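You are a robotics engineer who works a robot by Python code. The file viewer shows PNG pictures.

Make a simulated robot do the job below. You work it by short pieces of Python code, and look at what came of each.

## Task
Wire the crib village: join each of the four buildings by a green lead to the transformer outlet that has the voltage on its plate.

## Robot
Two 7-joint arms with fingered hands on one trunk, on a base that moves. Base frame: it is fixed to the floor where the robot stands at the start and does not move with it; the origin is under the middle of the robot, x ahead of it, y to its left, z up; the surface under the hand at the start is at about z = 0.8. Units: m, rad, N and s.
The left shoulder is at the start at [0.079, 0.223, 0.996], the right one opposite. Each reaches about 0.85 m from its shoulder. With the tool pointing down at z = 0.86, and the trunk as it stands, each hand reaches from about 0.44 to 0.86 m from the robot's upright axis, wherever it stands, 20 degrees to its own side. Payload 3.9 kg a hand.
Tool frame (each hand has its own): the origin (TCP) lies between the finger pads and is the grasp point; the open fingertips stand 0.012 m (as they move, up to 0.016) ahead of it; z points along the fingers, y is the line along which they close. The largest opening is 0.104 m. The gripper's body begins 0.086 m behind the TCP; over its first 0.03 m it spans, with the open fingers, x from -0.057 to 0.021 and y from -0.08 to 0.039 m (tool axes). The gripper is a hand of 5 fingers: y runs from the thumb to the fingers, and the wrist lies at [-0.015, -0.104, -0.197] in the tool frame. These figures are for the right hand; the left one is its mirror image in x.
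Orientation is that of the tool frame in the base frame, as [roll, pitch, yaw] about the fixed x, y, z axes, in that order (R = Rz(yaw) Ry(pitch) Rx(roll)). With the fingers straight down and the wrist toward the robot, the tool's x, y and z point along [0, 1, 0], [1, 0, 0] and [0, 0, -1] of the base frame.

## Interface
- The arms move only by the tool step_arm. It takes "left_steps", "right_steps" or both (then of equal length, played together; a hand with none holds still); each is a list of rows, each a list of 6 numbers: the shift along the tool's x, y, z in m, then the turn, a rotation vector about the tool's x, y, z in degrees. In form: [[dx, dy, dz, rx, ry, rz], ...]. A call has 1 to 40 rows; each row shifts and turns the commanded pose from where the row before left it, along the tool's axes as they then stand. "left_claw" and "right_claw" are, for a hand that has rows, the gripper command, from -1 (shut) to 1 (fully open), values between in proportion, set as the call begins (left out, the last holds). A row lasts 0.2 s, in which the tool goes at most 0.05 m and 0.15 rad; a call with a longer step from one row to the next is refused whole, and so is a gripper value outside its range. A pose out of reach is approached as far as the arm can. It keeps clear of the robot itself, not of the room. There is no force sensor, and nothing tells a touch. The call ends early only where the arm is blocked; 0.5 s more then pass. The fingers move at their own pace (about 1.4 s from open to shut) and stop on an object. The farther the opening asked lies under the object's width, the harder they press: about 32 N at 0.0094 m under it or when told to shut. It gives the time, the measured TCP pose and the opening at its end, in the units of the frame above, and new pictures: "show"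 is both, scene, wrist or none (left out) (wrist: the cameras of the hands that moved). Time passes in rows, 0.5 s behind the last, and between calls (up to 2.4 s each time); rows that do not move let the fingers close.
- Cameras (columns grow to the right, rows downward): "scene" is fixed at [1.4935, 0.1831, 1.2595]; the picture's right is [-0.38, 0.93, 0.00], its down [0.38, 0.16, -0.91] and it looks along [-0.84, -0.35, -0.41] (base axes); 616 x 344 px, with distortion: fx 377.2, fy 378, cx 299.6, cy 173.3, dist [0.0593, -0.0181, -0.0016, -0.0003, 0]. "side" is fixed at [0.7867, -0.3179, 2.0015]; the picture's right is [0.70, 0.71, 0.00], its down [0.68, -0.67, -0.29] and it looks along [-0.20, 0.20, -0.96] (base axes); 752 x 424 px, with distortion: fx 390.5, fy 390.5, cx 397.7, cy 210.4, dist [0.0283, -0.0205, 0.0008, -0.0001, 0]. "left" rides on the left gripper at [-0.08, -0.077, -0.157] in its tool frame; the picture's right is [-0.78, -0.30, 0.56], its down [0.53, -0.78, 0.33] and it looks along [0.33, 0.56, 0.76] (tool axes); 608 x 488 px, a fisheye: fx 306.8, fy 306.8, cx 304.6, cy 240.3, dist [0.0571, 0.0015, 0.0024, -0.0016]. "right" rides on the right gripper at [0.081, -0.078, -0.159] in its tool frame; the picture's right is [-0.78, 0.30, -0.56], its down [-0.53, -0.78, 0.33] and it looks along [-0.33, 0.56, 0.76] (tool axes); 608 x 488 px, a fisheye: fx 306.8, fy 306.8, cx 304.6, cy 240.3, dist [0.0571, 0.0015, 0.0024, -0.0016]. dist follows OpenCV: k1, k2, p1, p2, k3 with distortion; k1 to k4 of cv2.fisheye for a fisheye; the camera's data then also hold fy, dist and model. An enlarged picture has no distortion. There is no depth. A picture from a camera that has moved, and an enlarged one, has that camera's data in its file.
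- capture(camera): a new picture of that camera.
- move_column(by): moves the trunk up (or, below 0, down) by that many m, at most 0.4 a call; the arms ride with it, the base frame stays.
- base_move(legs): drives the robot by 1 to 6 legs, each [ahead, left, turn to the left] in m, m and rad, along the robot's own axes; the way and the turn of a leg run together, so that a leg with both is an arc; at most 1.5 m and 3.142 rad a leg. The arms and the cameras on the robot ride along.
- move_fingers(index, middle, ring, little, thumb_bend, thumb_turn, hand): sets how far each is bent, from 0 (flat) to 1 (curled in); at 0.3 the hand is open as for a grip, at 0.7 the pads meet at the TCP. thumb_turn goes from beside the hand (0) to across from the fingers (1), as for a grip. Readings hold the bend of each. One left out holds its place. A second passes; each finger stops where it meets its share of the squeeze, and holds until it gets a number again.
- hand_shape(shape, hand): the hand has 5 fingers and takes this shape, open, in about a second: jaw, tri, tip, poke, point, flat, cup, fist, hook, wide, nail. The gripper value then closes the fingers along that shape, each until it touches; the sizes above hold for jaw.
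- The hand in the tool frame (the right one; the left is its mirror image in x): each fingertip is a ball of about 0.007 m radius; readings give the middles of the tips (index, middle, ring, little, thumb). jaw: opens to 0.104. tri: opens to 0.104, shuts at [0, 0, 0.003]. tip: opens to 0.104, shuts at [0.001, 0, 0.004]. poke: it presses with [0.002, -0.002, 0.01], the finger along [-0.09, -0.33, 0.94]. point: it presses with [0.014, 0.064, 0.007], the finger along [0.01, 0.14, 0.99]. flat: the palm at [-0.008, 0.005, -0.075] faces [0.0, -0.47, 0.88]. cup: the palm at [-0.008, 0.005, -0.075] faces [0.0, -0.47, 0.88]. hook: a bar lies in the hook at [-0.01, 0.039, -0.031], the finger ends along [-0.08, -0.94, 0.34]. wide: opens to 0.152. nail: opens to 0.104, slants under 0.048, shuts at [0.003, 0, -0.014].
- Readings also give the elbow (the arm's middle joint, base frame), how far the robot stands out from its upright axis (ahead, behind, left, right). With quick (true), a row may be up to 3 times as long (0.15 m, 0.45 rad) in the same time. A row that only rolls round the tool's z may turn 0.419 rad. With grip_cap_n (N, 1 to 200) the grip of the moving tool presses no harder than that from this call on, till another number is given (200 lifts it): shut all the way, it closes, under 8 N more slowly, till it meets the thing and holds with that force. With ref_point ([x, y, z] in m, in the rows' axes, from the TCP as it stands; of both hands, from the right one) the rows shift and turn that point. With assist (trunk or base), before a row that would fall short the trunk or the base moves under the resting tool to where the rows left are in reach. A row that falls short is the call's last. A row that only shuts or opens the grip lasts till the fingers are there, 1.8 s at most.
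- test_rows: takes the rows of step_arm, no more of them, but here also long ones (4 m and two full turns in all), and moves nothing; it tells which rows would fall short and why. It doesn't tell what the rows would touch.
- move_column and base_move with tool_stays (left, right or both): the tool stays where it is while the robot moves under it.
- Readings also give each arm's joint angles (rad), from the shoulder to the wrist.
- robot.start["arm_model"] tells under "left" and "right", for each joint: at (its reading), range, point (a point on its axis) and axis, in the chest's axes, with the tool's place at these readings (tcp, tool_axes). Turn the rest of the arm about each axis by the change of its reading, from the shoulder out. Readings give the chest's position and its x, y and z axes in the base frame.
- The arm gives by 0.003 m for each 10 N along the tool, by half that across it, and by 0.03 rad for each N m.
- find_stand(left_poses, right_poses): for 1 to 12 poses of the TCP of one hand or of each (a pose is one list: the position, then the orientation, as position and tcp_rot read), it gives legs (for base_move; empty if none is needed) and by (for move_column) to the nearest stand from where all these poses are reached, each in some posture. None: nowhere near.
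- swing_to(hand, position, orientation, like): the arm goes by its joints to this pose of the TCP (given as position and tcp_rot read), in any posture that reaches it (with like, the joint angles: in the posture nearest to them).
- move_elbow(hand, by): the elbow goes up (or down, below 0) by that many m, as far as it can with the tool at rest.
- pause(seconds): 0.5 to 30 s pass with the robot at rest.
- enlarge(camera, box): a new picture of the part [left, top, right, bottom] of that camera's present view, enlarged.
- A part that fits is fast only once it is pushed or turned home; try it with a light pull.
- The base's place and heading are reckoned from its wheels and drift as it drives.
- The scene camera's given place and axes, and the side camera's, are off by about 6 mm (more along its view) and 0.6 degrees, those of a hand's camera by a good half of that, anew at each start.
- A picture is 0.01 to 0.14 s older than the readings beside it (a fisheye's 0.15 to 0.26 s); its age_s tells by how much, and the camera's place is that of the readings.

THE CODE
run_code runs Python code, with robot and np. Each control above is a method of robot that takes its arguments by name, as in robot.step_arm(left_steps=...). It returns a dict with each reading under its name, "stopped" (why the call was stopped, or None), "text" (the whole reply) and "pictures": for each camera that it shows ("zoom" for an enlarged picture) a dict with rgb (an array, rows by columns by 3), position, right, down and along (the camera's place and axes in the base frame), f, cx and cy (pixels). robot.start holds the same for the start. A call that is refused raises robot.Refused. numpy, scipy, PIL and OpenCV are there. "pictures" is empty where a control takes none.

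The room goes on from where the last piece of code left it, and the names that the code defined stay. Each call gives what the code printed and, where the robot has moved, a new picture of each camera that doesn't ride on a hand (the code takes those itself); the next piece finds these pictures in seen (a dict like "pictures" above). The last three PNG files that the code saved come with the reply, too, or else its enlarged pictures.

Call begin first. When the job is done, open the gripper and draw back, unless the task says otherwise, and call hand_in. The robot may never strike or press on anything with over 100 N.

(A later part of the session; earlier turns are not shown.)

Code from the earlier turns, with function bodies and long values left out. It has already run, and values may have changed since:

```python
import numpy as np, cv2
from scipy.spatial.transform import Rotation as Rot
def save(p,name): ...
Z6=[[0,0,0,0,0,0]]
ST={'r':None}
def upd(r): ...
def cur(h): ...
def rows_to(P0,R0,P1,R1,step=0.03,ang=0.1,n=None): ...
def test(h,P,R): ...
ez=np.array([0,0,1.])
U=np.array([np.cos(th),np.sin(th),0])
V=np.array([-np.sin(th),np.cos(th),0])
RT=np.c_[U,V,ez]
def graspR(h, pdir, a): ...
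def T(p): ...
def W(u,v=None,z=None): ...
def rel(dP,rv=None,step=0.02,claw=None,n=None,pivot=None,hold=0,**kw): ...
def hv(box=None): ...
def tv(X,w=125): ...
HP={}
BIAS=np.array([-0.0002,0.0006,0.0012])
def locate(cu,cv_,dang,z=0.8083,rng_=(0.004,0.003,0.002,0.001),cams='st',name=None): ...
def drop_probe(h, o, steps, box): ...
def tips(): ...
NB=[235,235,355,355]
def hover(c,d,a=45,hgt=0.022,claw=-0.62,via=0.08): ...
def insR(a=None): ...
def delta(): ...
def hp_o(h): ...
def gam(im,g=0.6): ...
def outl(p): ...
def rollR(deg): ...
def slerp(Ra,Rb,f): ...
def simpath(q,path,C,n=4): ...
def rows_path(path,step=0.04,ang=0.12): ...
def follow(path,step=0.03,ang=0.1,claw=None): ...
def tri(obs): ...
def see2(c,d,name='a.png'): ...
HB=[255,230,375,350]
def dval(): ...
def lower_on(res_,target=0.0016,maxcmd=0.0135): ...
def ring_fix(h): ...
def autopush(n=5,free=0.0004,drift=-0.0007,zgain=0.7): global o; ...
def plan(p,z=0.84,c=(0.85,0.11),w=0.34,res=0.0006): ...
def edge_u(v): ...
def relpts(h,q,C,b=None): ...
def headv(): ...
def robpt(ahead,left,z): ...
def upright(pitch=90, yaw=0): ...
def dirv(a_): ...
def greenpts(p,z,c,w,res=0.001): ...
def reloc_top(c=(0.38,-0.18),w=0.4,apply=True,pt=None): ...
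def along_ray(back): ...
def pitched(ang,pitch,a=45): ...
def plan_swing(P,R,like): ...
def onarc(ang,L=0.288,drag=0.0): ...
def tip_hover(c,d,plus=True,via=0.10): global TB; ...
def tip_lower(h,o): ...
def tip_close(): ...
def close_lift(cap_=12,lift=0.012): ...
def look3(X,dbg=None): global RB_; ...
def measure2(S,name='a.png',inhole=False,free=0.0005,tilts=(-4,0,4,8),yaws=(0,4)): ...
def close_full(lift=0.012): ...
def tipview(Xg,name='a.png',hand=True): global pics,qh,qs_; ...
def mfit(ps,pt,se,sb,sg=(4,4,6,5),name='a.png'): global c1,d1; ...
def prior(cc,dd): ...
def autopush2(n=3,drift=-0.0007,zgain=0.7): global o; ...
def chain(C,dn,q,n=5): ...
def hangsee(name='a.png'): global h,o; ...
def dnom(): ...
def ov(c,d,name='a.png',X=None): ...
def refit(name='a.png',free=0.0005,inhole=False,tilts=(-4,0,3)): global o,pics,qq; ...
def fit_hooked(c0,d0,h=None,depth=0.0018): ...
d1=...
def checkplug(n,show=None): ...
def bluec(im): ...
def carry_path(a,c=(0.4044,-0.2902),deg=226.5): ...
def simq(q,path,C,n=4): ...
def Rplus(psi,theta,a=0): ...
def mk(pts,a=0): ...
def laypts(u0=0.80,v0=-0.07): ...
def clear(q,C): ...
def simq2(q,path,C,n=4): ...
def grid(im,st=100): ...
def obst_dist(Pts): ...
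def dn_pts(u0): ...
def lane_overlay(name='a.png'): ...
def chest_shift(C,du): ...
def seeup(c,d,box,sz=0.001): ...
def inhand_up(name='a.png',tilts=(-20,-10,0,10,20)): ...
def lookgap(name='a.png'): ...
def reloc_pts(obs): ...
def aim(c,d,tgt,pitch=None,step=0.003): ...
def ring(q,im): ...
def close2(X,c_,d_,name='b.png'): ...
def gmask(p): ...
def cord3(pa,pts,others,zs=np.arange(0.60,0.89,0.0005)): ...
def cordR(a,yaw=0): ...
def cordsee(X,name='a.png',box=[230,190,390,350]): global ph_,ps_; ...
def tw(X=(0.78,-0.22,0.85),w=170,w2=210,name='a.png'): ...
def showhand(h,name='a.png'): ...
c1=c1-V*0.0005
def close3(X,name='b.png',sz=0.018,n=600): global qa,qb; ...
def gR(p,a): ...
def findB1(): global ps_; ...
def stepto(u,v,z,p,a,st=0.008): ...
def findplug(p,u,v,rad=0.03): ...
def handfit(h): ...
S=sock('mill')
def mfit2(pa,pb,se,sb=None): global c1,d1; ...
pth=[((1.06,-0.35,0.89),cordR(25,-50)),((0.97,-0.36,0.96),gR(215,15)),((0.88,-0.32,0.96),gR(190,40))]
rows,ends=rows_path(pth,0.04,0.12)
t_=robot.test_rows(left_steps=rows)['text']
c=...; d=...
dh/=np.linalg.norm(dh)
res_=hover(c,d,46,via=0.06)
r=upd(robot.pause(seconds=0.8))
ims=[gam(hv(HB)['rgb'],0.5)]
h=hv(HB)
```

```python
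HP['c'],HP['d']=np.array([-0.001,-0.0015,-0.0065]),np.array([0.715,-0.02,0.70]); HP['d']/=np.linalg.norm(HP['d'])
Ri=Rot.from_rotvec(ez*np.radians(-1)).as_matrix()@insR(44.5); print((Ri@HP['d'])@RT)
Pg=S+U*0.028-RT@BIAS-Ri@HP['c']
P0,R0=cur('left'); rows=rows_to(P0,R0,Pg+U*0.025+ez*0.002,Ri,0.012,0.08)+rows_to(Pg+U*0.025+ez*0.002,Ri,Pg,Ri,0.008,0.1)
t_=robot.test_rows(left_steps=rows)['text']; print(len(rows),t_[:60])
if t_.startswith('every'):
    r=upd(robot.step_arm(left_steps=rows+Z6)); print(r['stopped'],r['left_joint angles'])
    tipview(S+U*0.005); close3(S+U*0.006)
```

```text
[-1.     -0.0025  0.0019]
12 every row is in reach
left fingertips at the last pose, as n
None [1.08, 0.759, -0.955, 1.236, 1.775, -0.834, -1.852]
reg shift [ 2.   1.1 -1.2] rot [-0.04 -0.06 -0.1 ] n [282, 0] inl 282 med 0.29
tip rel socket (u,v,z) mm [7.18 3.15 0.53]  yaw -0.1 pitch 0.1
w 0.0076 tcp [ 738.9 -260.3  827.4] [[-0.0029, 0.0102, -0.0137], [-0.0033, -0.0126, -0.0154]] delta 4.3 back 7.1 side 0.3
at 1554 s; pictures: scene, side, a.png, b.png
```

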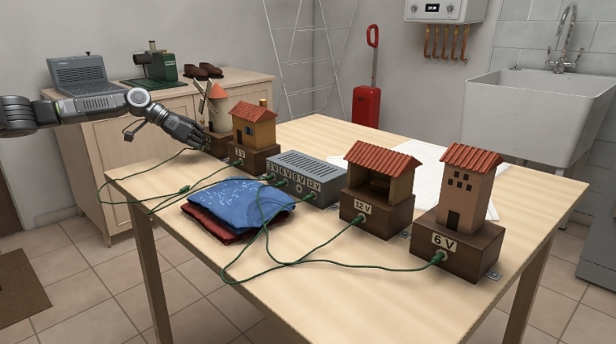

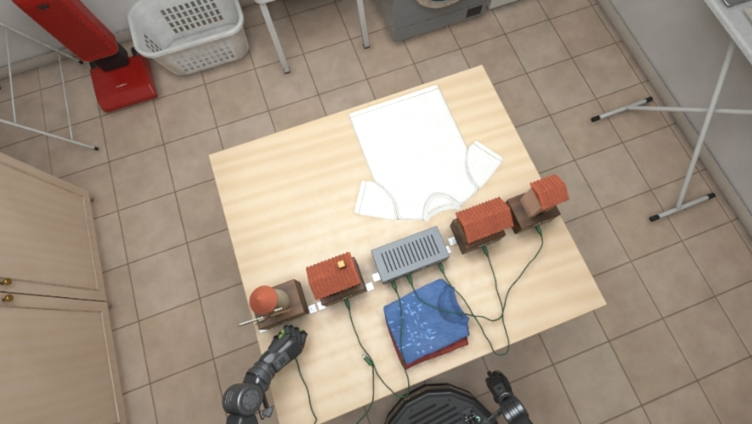

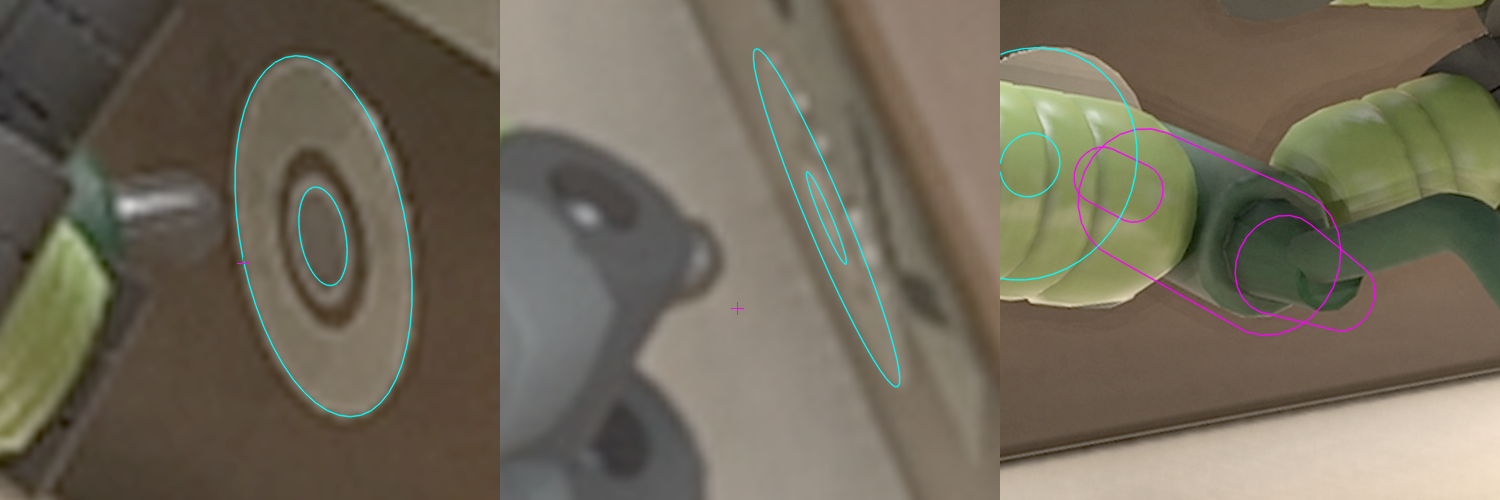

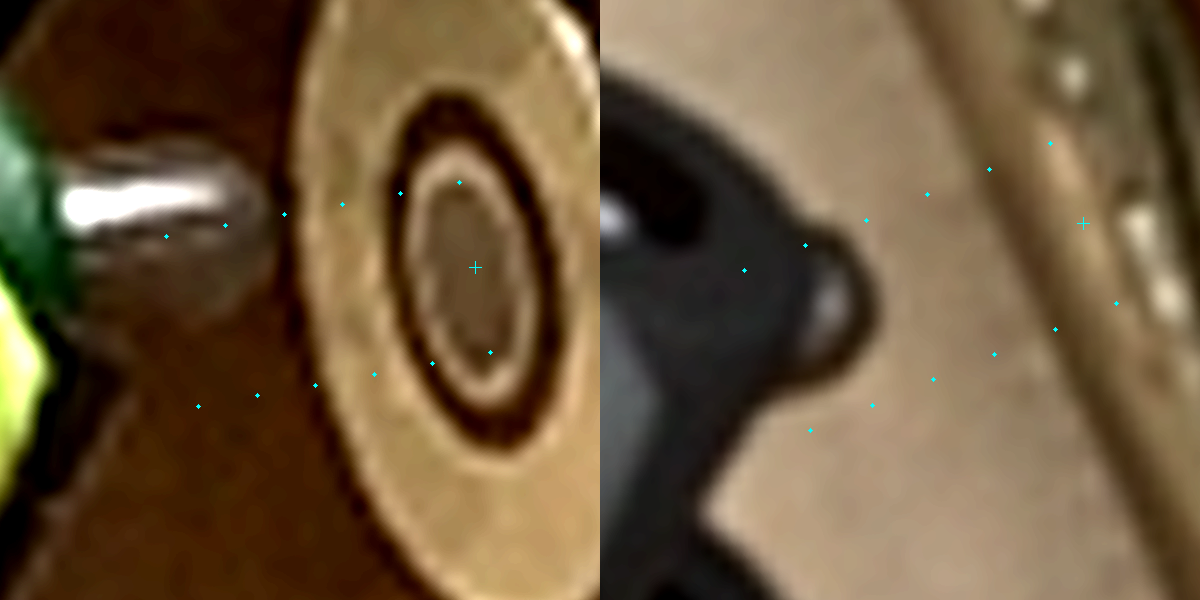

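```python
mfit2((188,228),(193,308),(331,282),(268,248))
dd=d1@RT
if abs(dd[1])<0.17:
    d2=d1+V*0.015; d2/=np.linalg.norm(d2)
    aim(c1+(d1-d2)*0.022,d2,(2.6,-0.3,0.0),step=0.002)
    tipview(S+U*0.002); close3(S+U*0.004)
```

```text
res [ 0.7  0.  -0.7  0.   0.9  0.1 -1.2 -0.1 -0.2 -0.4  0.4]
tip rel socket (u,v,z) mm [ 6.86 -0.54  2.82]  yaw 3.6 pitch 1.4
[ 0.0005 -0.0038 -0.0076] [ 0.7281 -0.0838  0.6804] delta 2.7 back 7.6 side 2.6
reg shift [ 0.8  0.9 -0.3] rot [-0.05 -0.02 -0.01] n [306, 0] inl 306 med 0.24
tip rel socket (u,v,z) mm [ 1.22 -0.88  0.28]  yaw 1.2 pitch 1.3
w 0.0076 tcp [ 733.5 -261.3  824.8] [[-0.0029, 0.0102, -0.0137], [-0.0033, -0.0126, -0.0154]] delta 2.7 back 7.6 side 2.6
at 1555 s; pictures: scene, side, a.png, b.png
```

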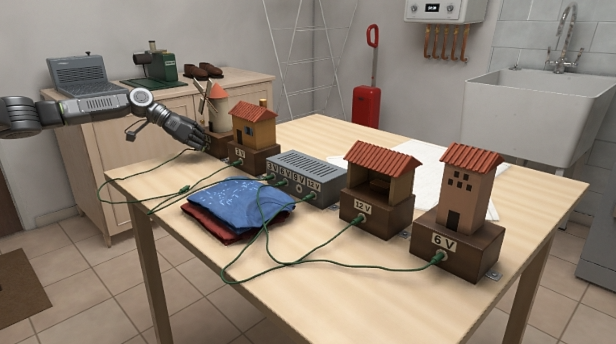

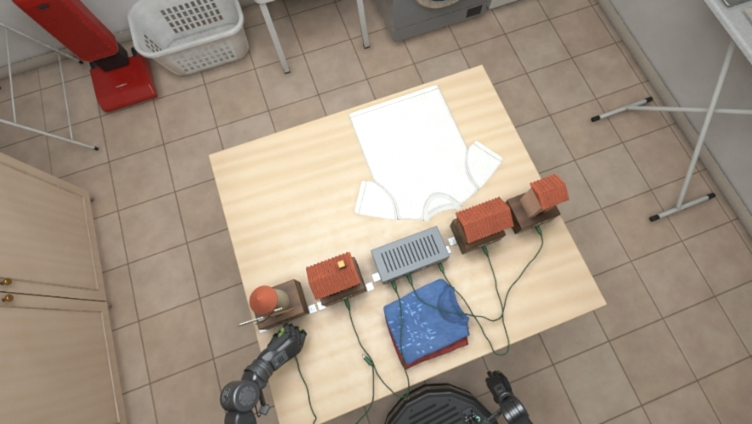

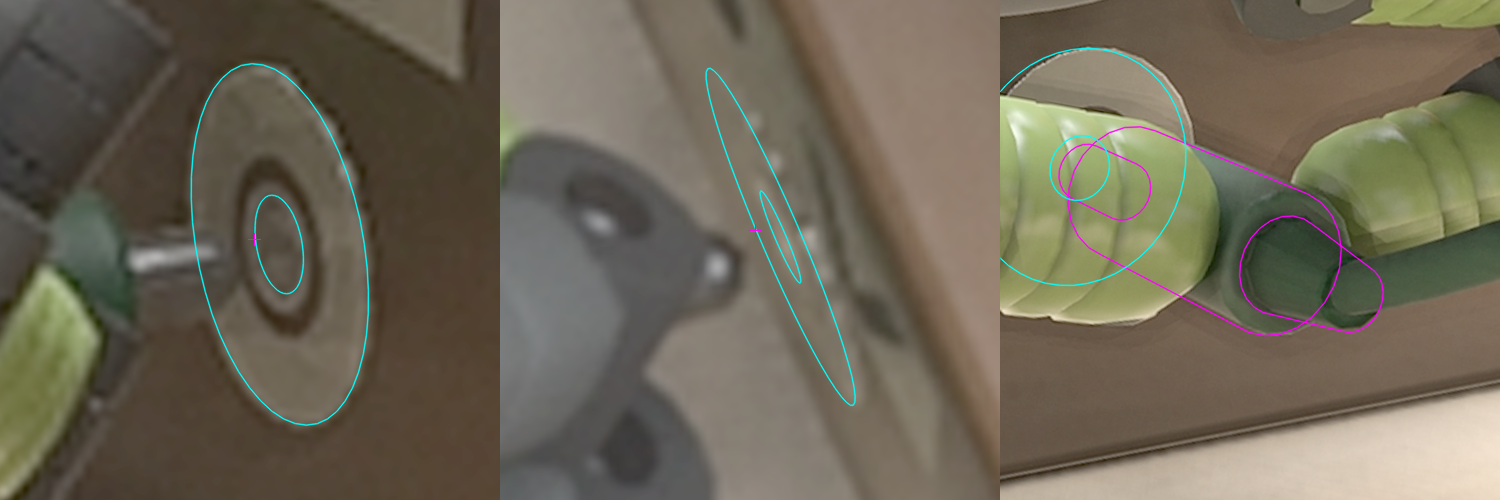

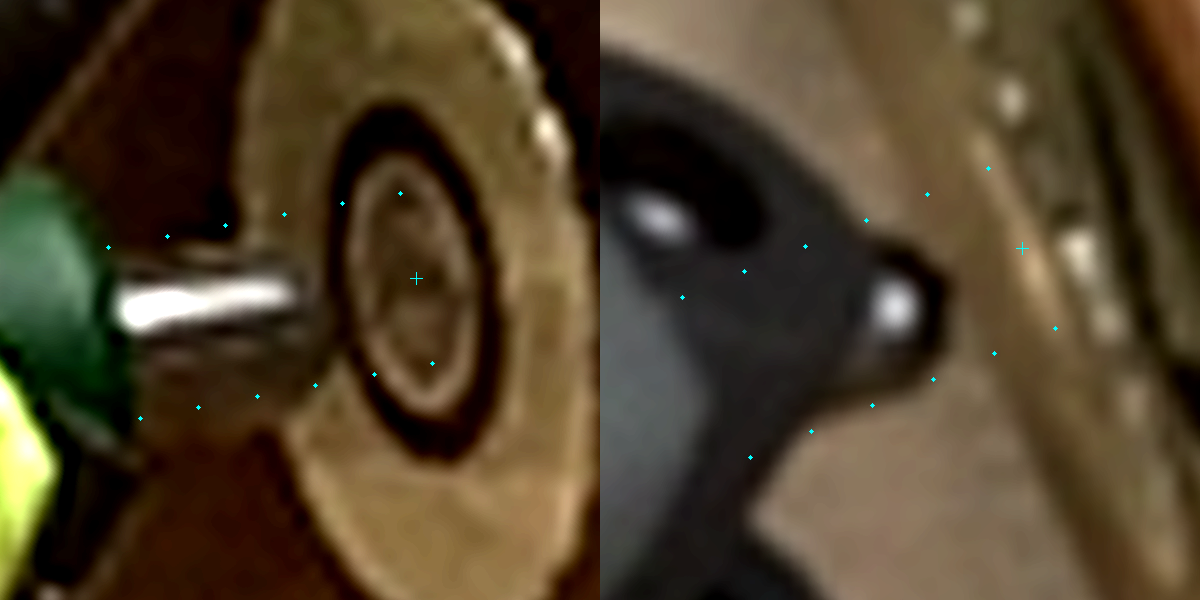

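```python
rel(-U*0.001+ez*0.0009-V*0.0001,step=0.001,hold=1)
tipview(S+U*0.002); close3(S+U*0.004)
```

```text
reg shift [-0.   0.4 -0.1] rot [-0.02 -0.01 -0.  ] n [311, 0] inl 311 med 0.25
tip rel socket (u,v,z) mm [ 0.47 -1.06  0.2 ]  yaw 1.2 pitch 1.4
w 0.0076 tcp [ 732.8 -261.5  824.7] [[-0.0029, 0.0102, -0.0137], [-0.0033, -0.0126, -0.0154]] delta 2.7 back 7.6 side 2.6
at 1556 s; pictures: scene, side, a.png, b.png
```

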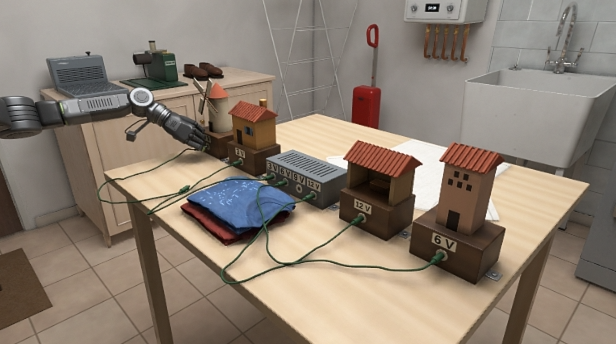

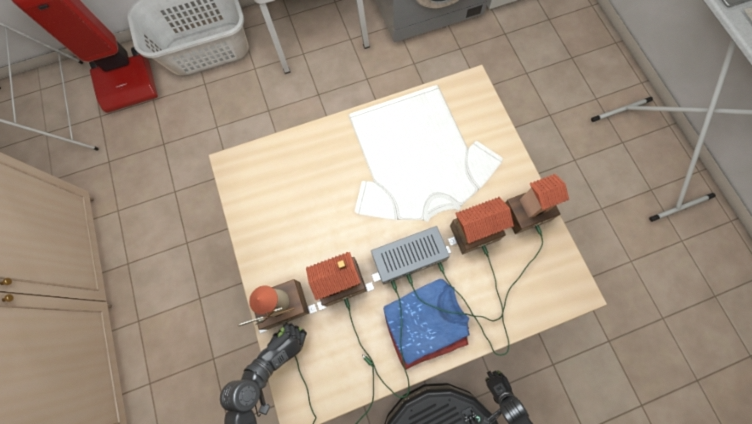

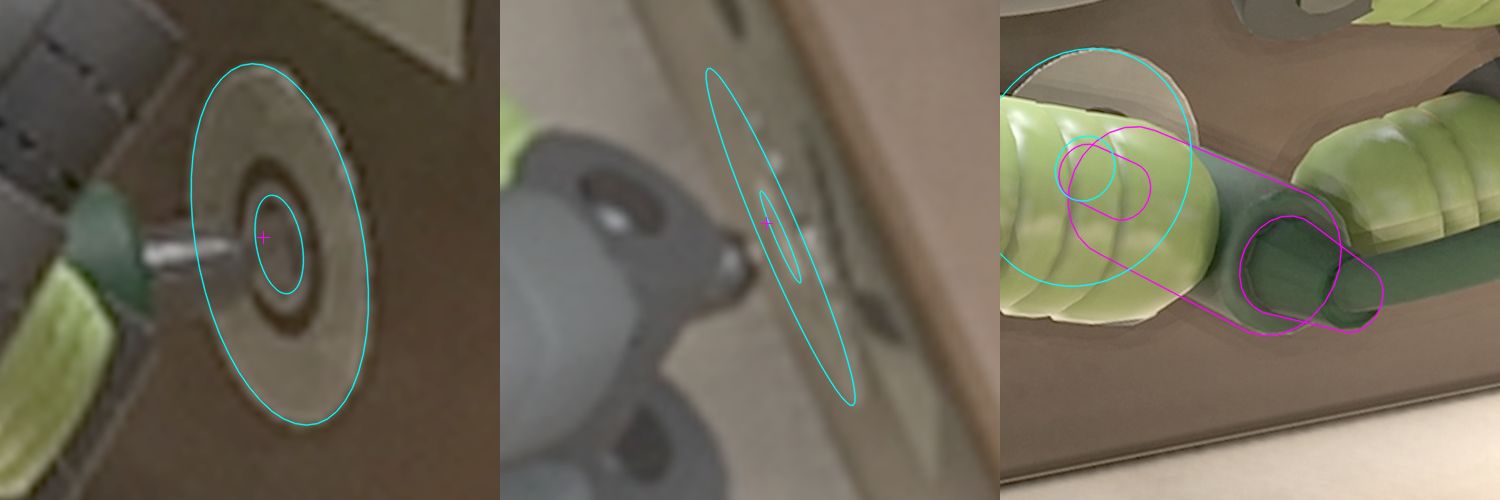

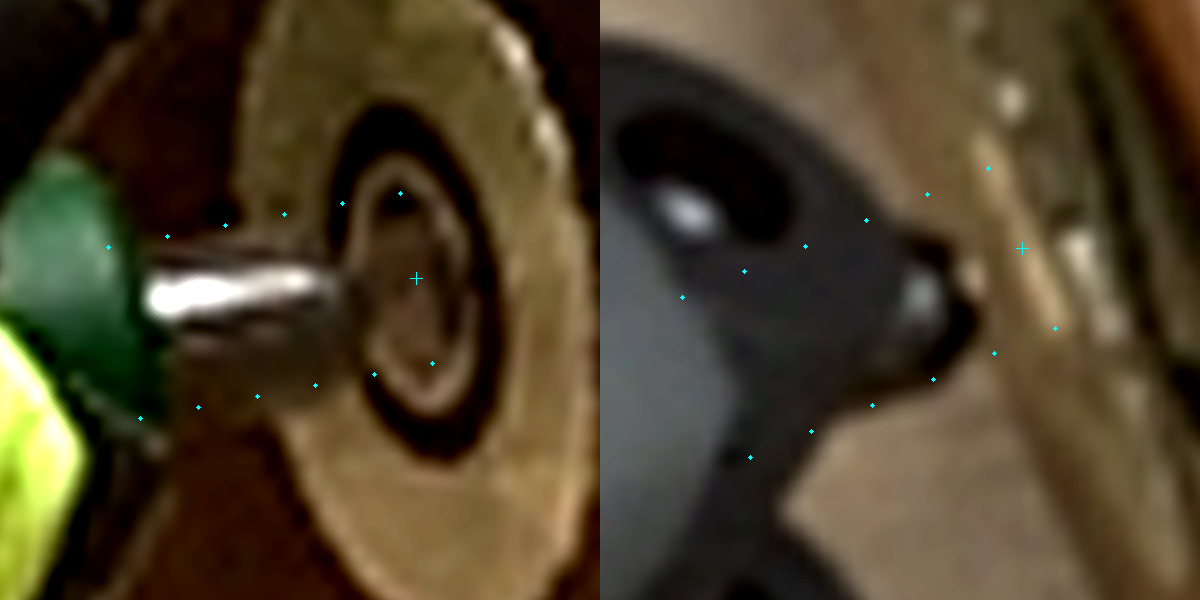

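```python
rel(-U*0.001+ez*0.0008-V*0.0003,step=0.001,hold=1)
tipview(S+U*0.002); close3(S+U*0.004)
```

```text
reg shift [ 0.4  0.4 -1. ] rot [-0.05 -0.04 -0.02] n [302, 0] inl 302 med 0.26
tip rel socket (u,v,z) mm [-0.61 -2.05  0.84]  yaw 1.2 pitch 1.3
w 0.0076 tcp [ 731.7 -262.5  825.4] [[-0.0029, 0.0102, -0.0137], [-0.0033, -0.0126, -0.0154]] delta 2.7 back 7.6 side 2.6
at 1557 s; pictures: scene, side, a.png, b.png
```

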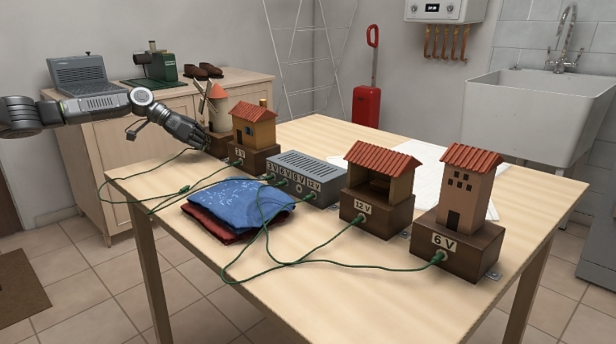

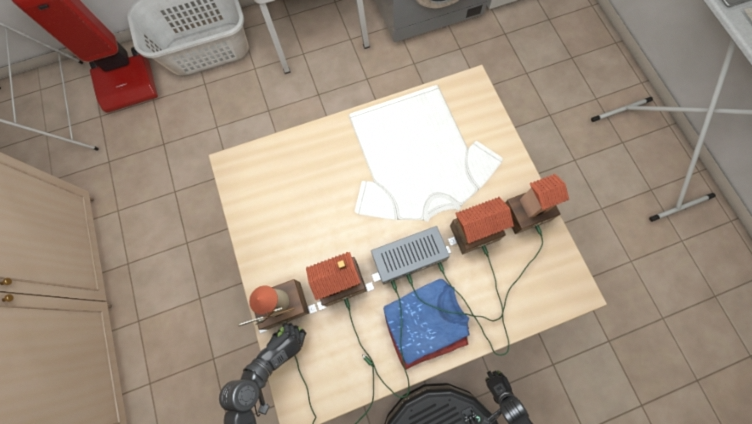

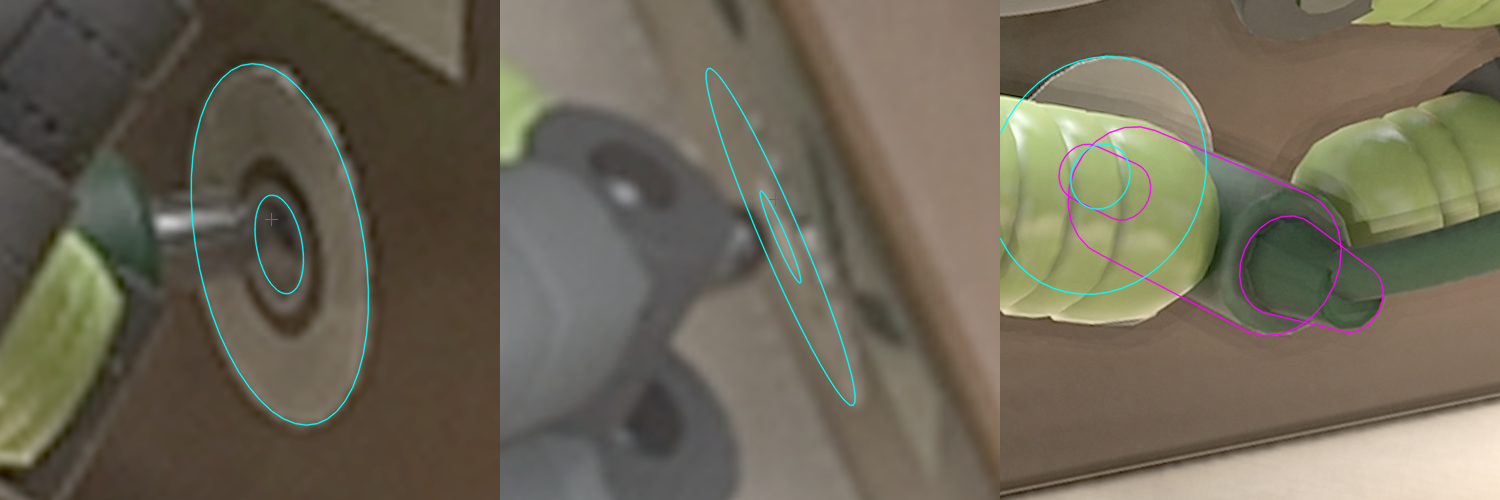

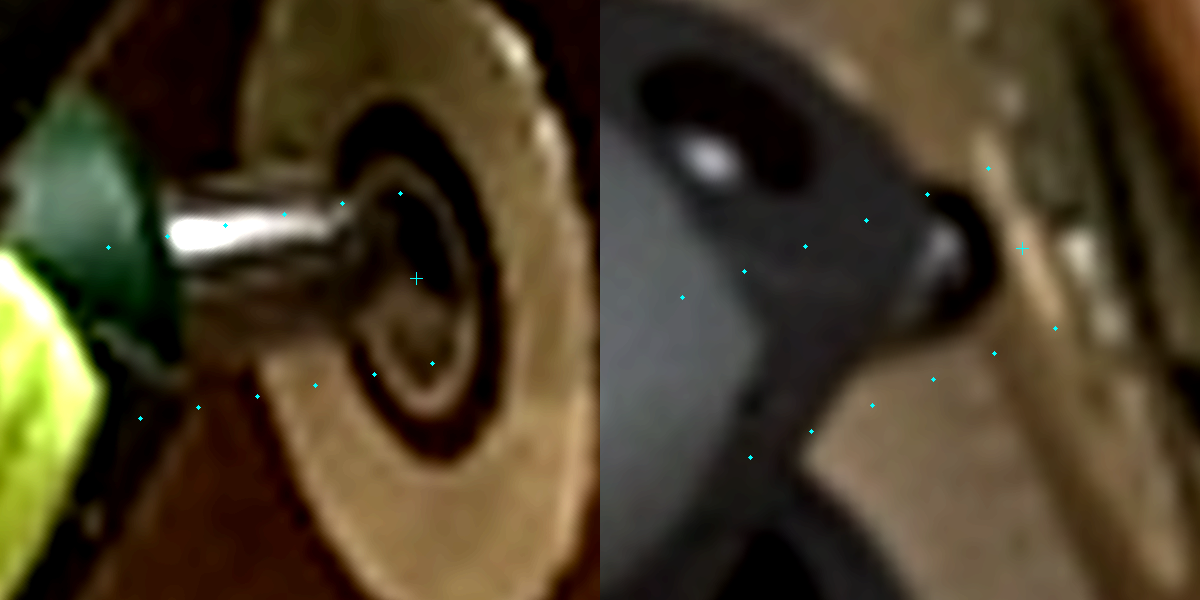

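```python
rel(-U*0.0003-ez*0.0009+V*0.0005,step=0.001,hold=1)
tipview(S+U*0.002); close3(S+U*0.004)
```

```text
reg shift [ 0.3  0.5 -0.6] rot [-0.06 -0.03 -0.01] n [300, 0] inl 300 med 0.28
tip rel socket (u,v,z) mm [-1.12 -1.82  0.88]  yaw 1.2 pitch 1.4
w 0.0076 tcp [ 731.2 -262.3  825.4] [[-0.0029, 0.0102, -0.0137], [-0.0033, -0.0126, -0.0154]] delta 2.7 back 7.6 side 2.6
at 1557 s; pictures: scene, side, a.png, b.png
```

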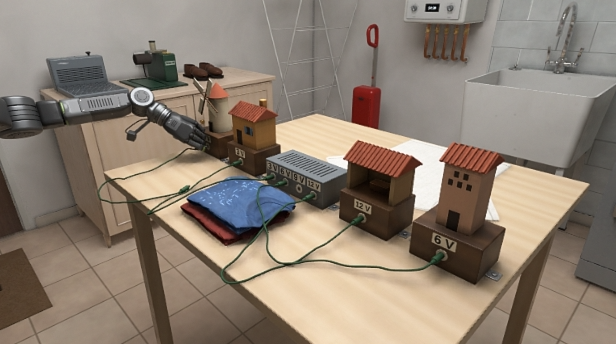

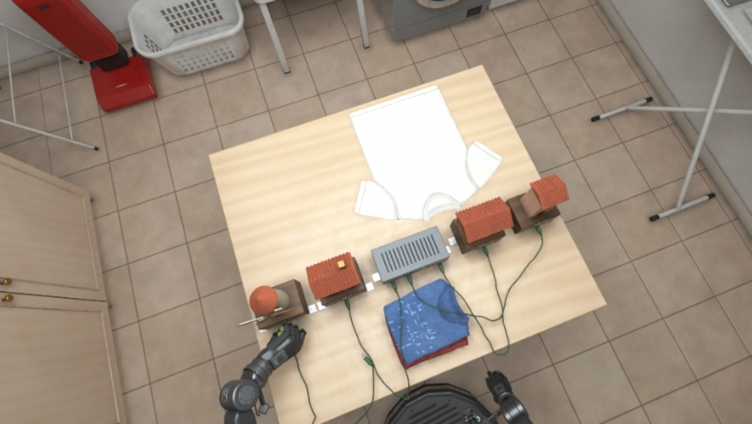

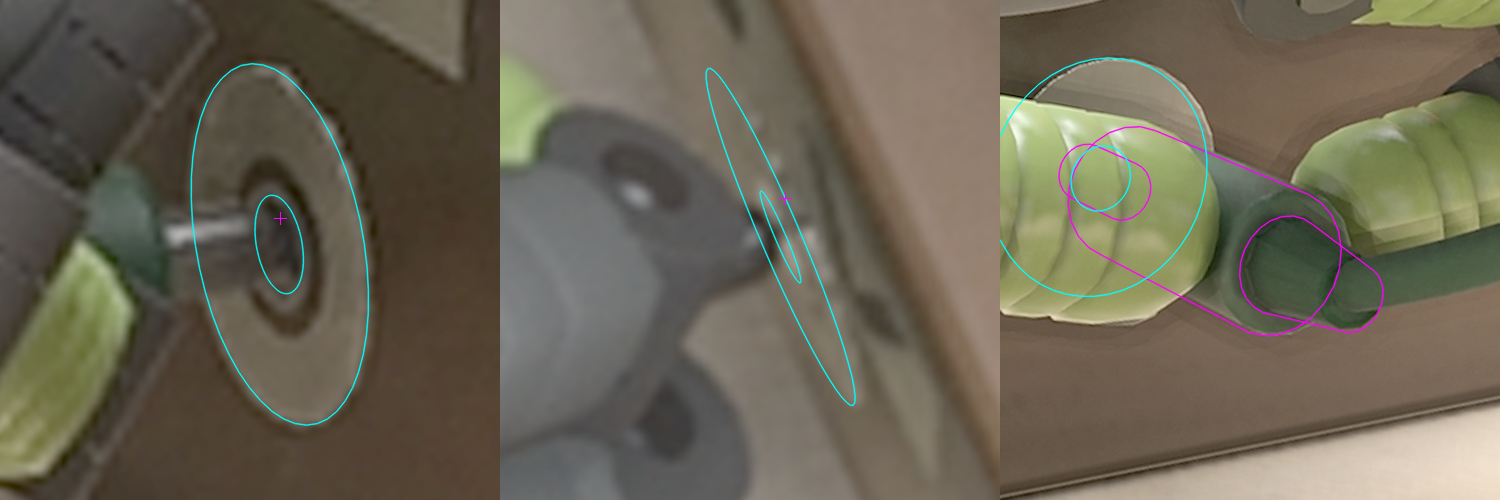

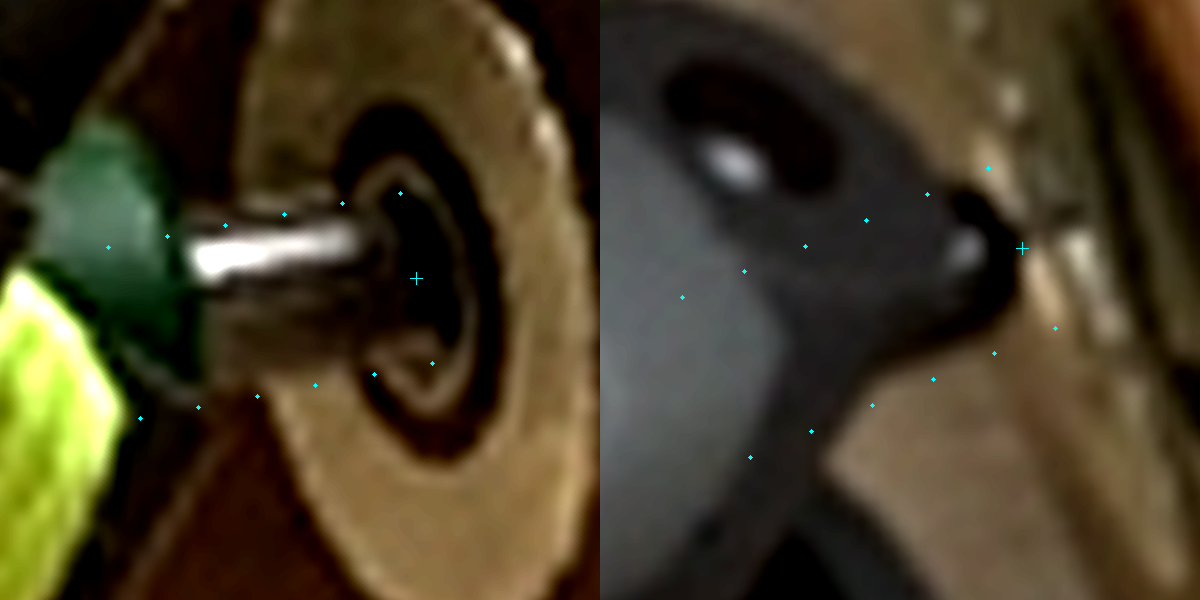

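```python
rel(-U*0.0023-ez*0.0003+V*0.0002,step=0.001,hold=1)
tipview(S+U*0.002); close3(S+U*0.004)
```

```text
reg shift [ 0.1  0.4 -0.2] rot [-0.09 -0.02 -0.  ] n [300, 0] inl 298 med 0.25
tip rel socket (u,v,z) mm [-2.85 -1.25  0.2 ]  yaw 1.1 pitch 1.4
w 0.008 tcp [ 729.5 -261.7  824.8] [[-0.0029, 0.0102, -0.0137], [-0.0027, -0.0129, -0.0161]] delta 3.1 back 7.6 side 2.4
at 1558 s; pictures: scene, side, a.png, b.png
```

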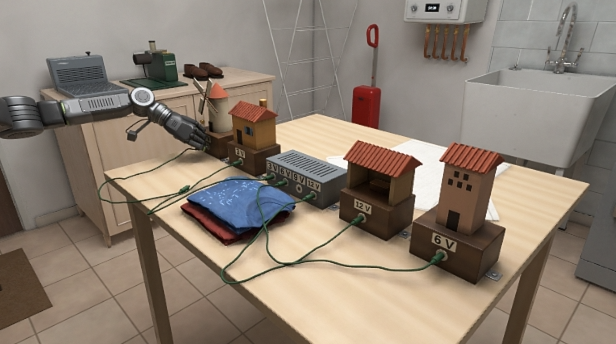

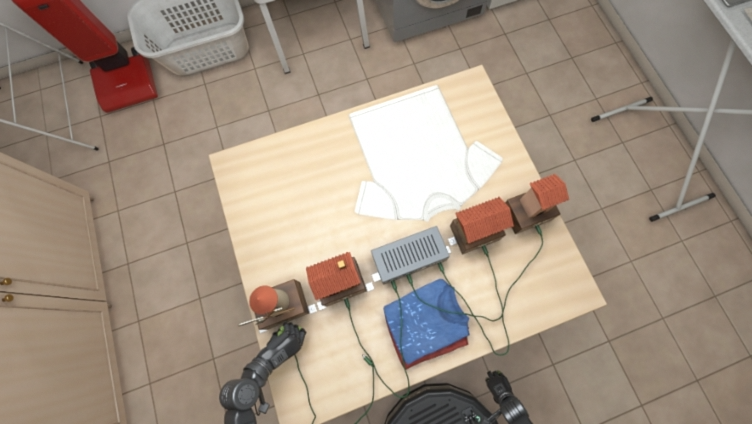

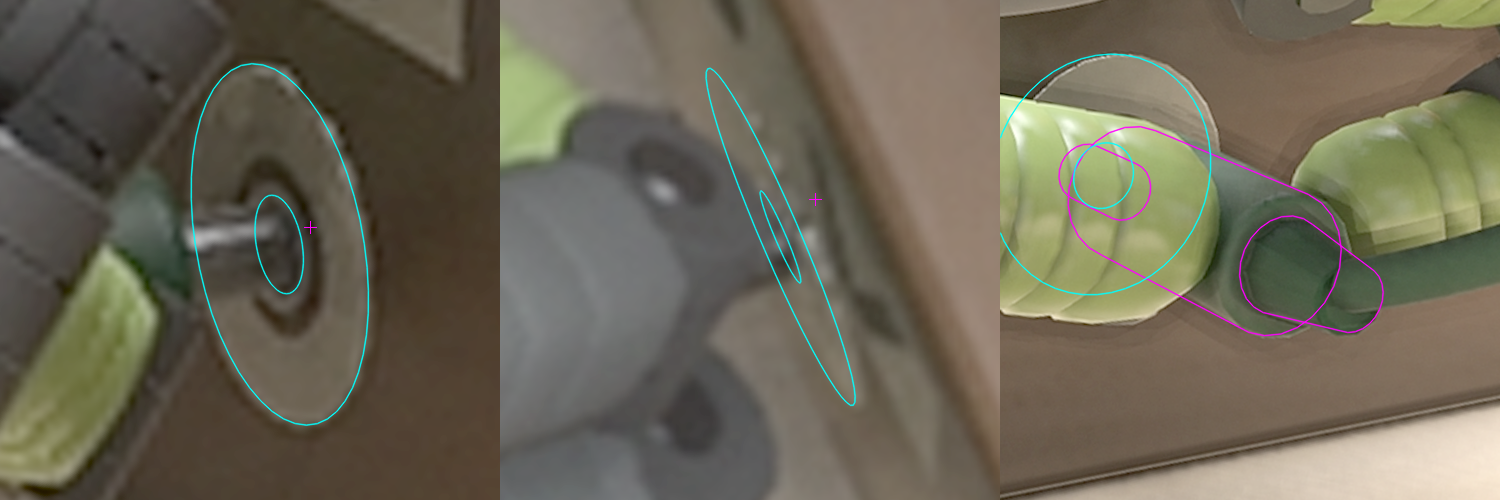

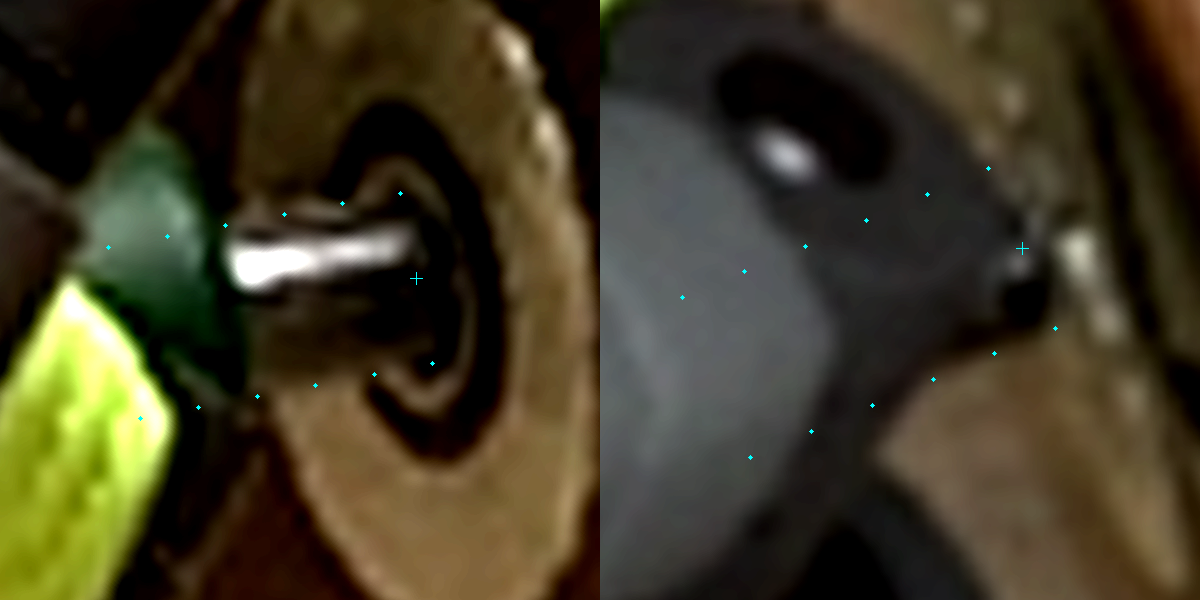

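```python
rel(-U*0.0015-ez*0.0002,step=0.001,hold=0)
r=upd(robot.step_arm(left_steps=Z6,left_claw=-1,grip_cap_n=22)); print(r['left_grip_width'])
rel(-U*0.003-ez*0.0003+V*0.0002,step=0.001,hold=0)
o=refit(inhole=True); close3(S+U*0.004)
```

```text
0.0061
reg shift [-0.2  0.6 -0.4] rot [-0.05 -0.02  0.03] n [292, 0] inl 292 med 0.30
tip rel socket (u,v,z) mm [-5.54  0.12  0.34]  yaw -1.8 pitch 2.4
[16, 2, 1] med 0.29 cam [-0.   0.   0.1] in tool [-0.1 -3.7 -7.2] [ 0.742 -0.031  0.67 ] w 0.0061 delta 3.3 back 7.1 side 0.9 tcp [ 726.6 -261.6  825. ]
at 1561 s; pictures: scene, side, a.png, b.png
```

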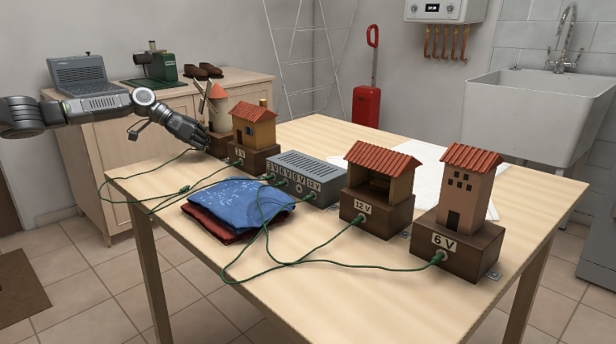

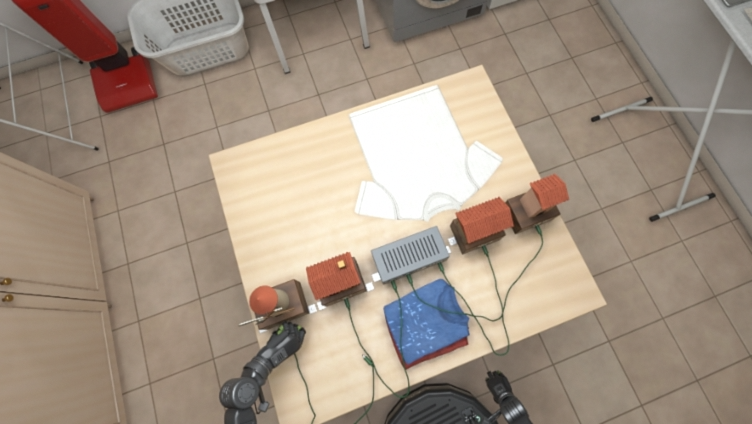

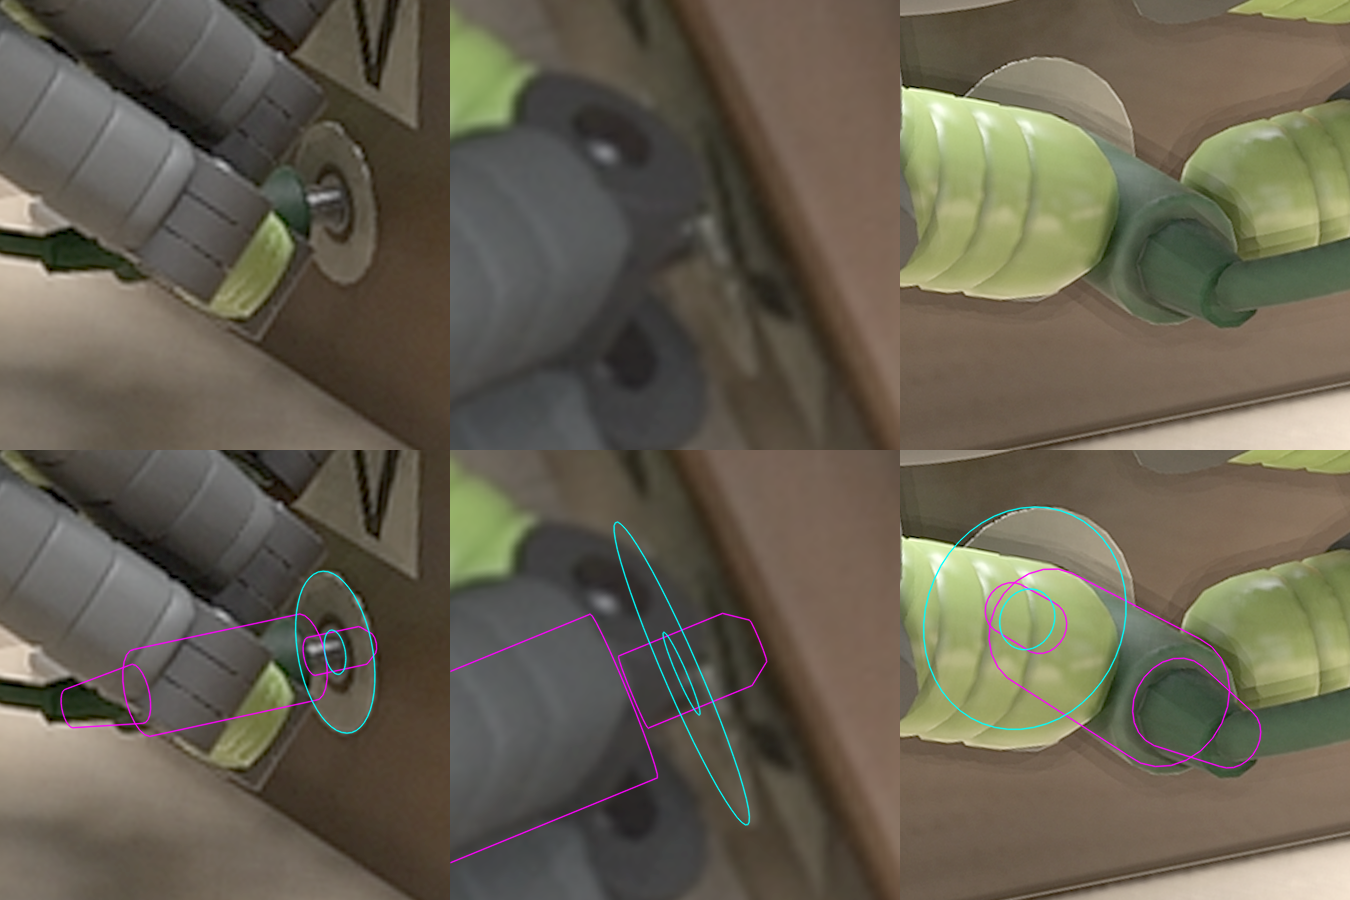

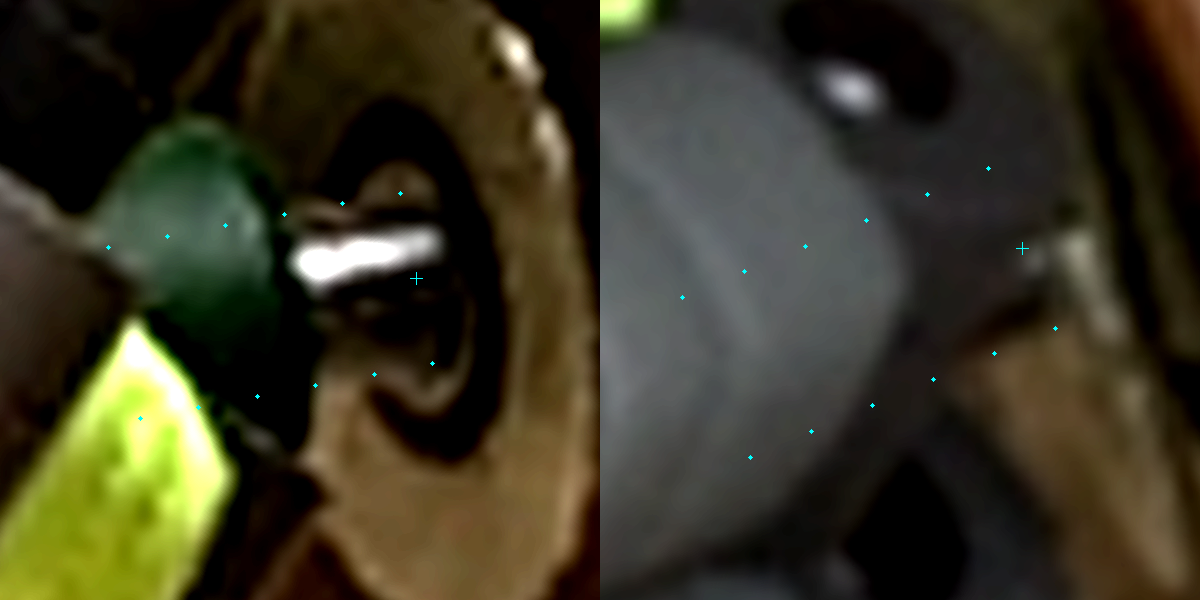

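```python
HP['c']=HP['c']-HP['d']*0.0018
rel(-U*0.003+V*0.0005+ez*0.0001,step=0.001,hold=0)
o=refit(inhole=True); close3(S+U*0.004)
```

```text
reg shift [0.5 0.5 0.4] rot [-0.02 -0.   -0.  ] n [306, 0] inl 306 med 0.26
tip rel socket (u,v,z) mm [-3.96  0.4   0.44]  yaw -4.3 pitch 2.0
[17, 3, 1] med 0.41 cam [-0.1 -0.1  0. ] in tool [-1.8 -4.5 -9.4] [0.738 0.012 0.675] w 0.0064 delta 2.8 back 4.3 side 1.6 tcp [ 725.5 -261.1  825. ]
at 1562 s; pictures: scene, side, a.png, b.png
```

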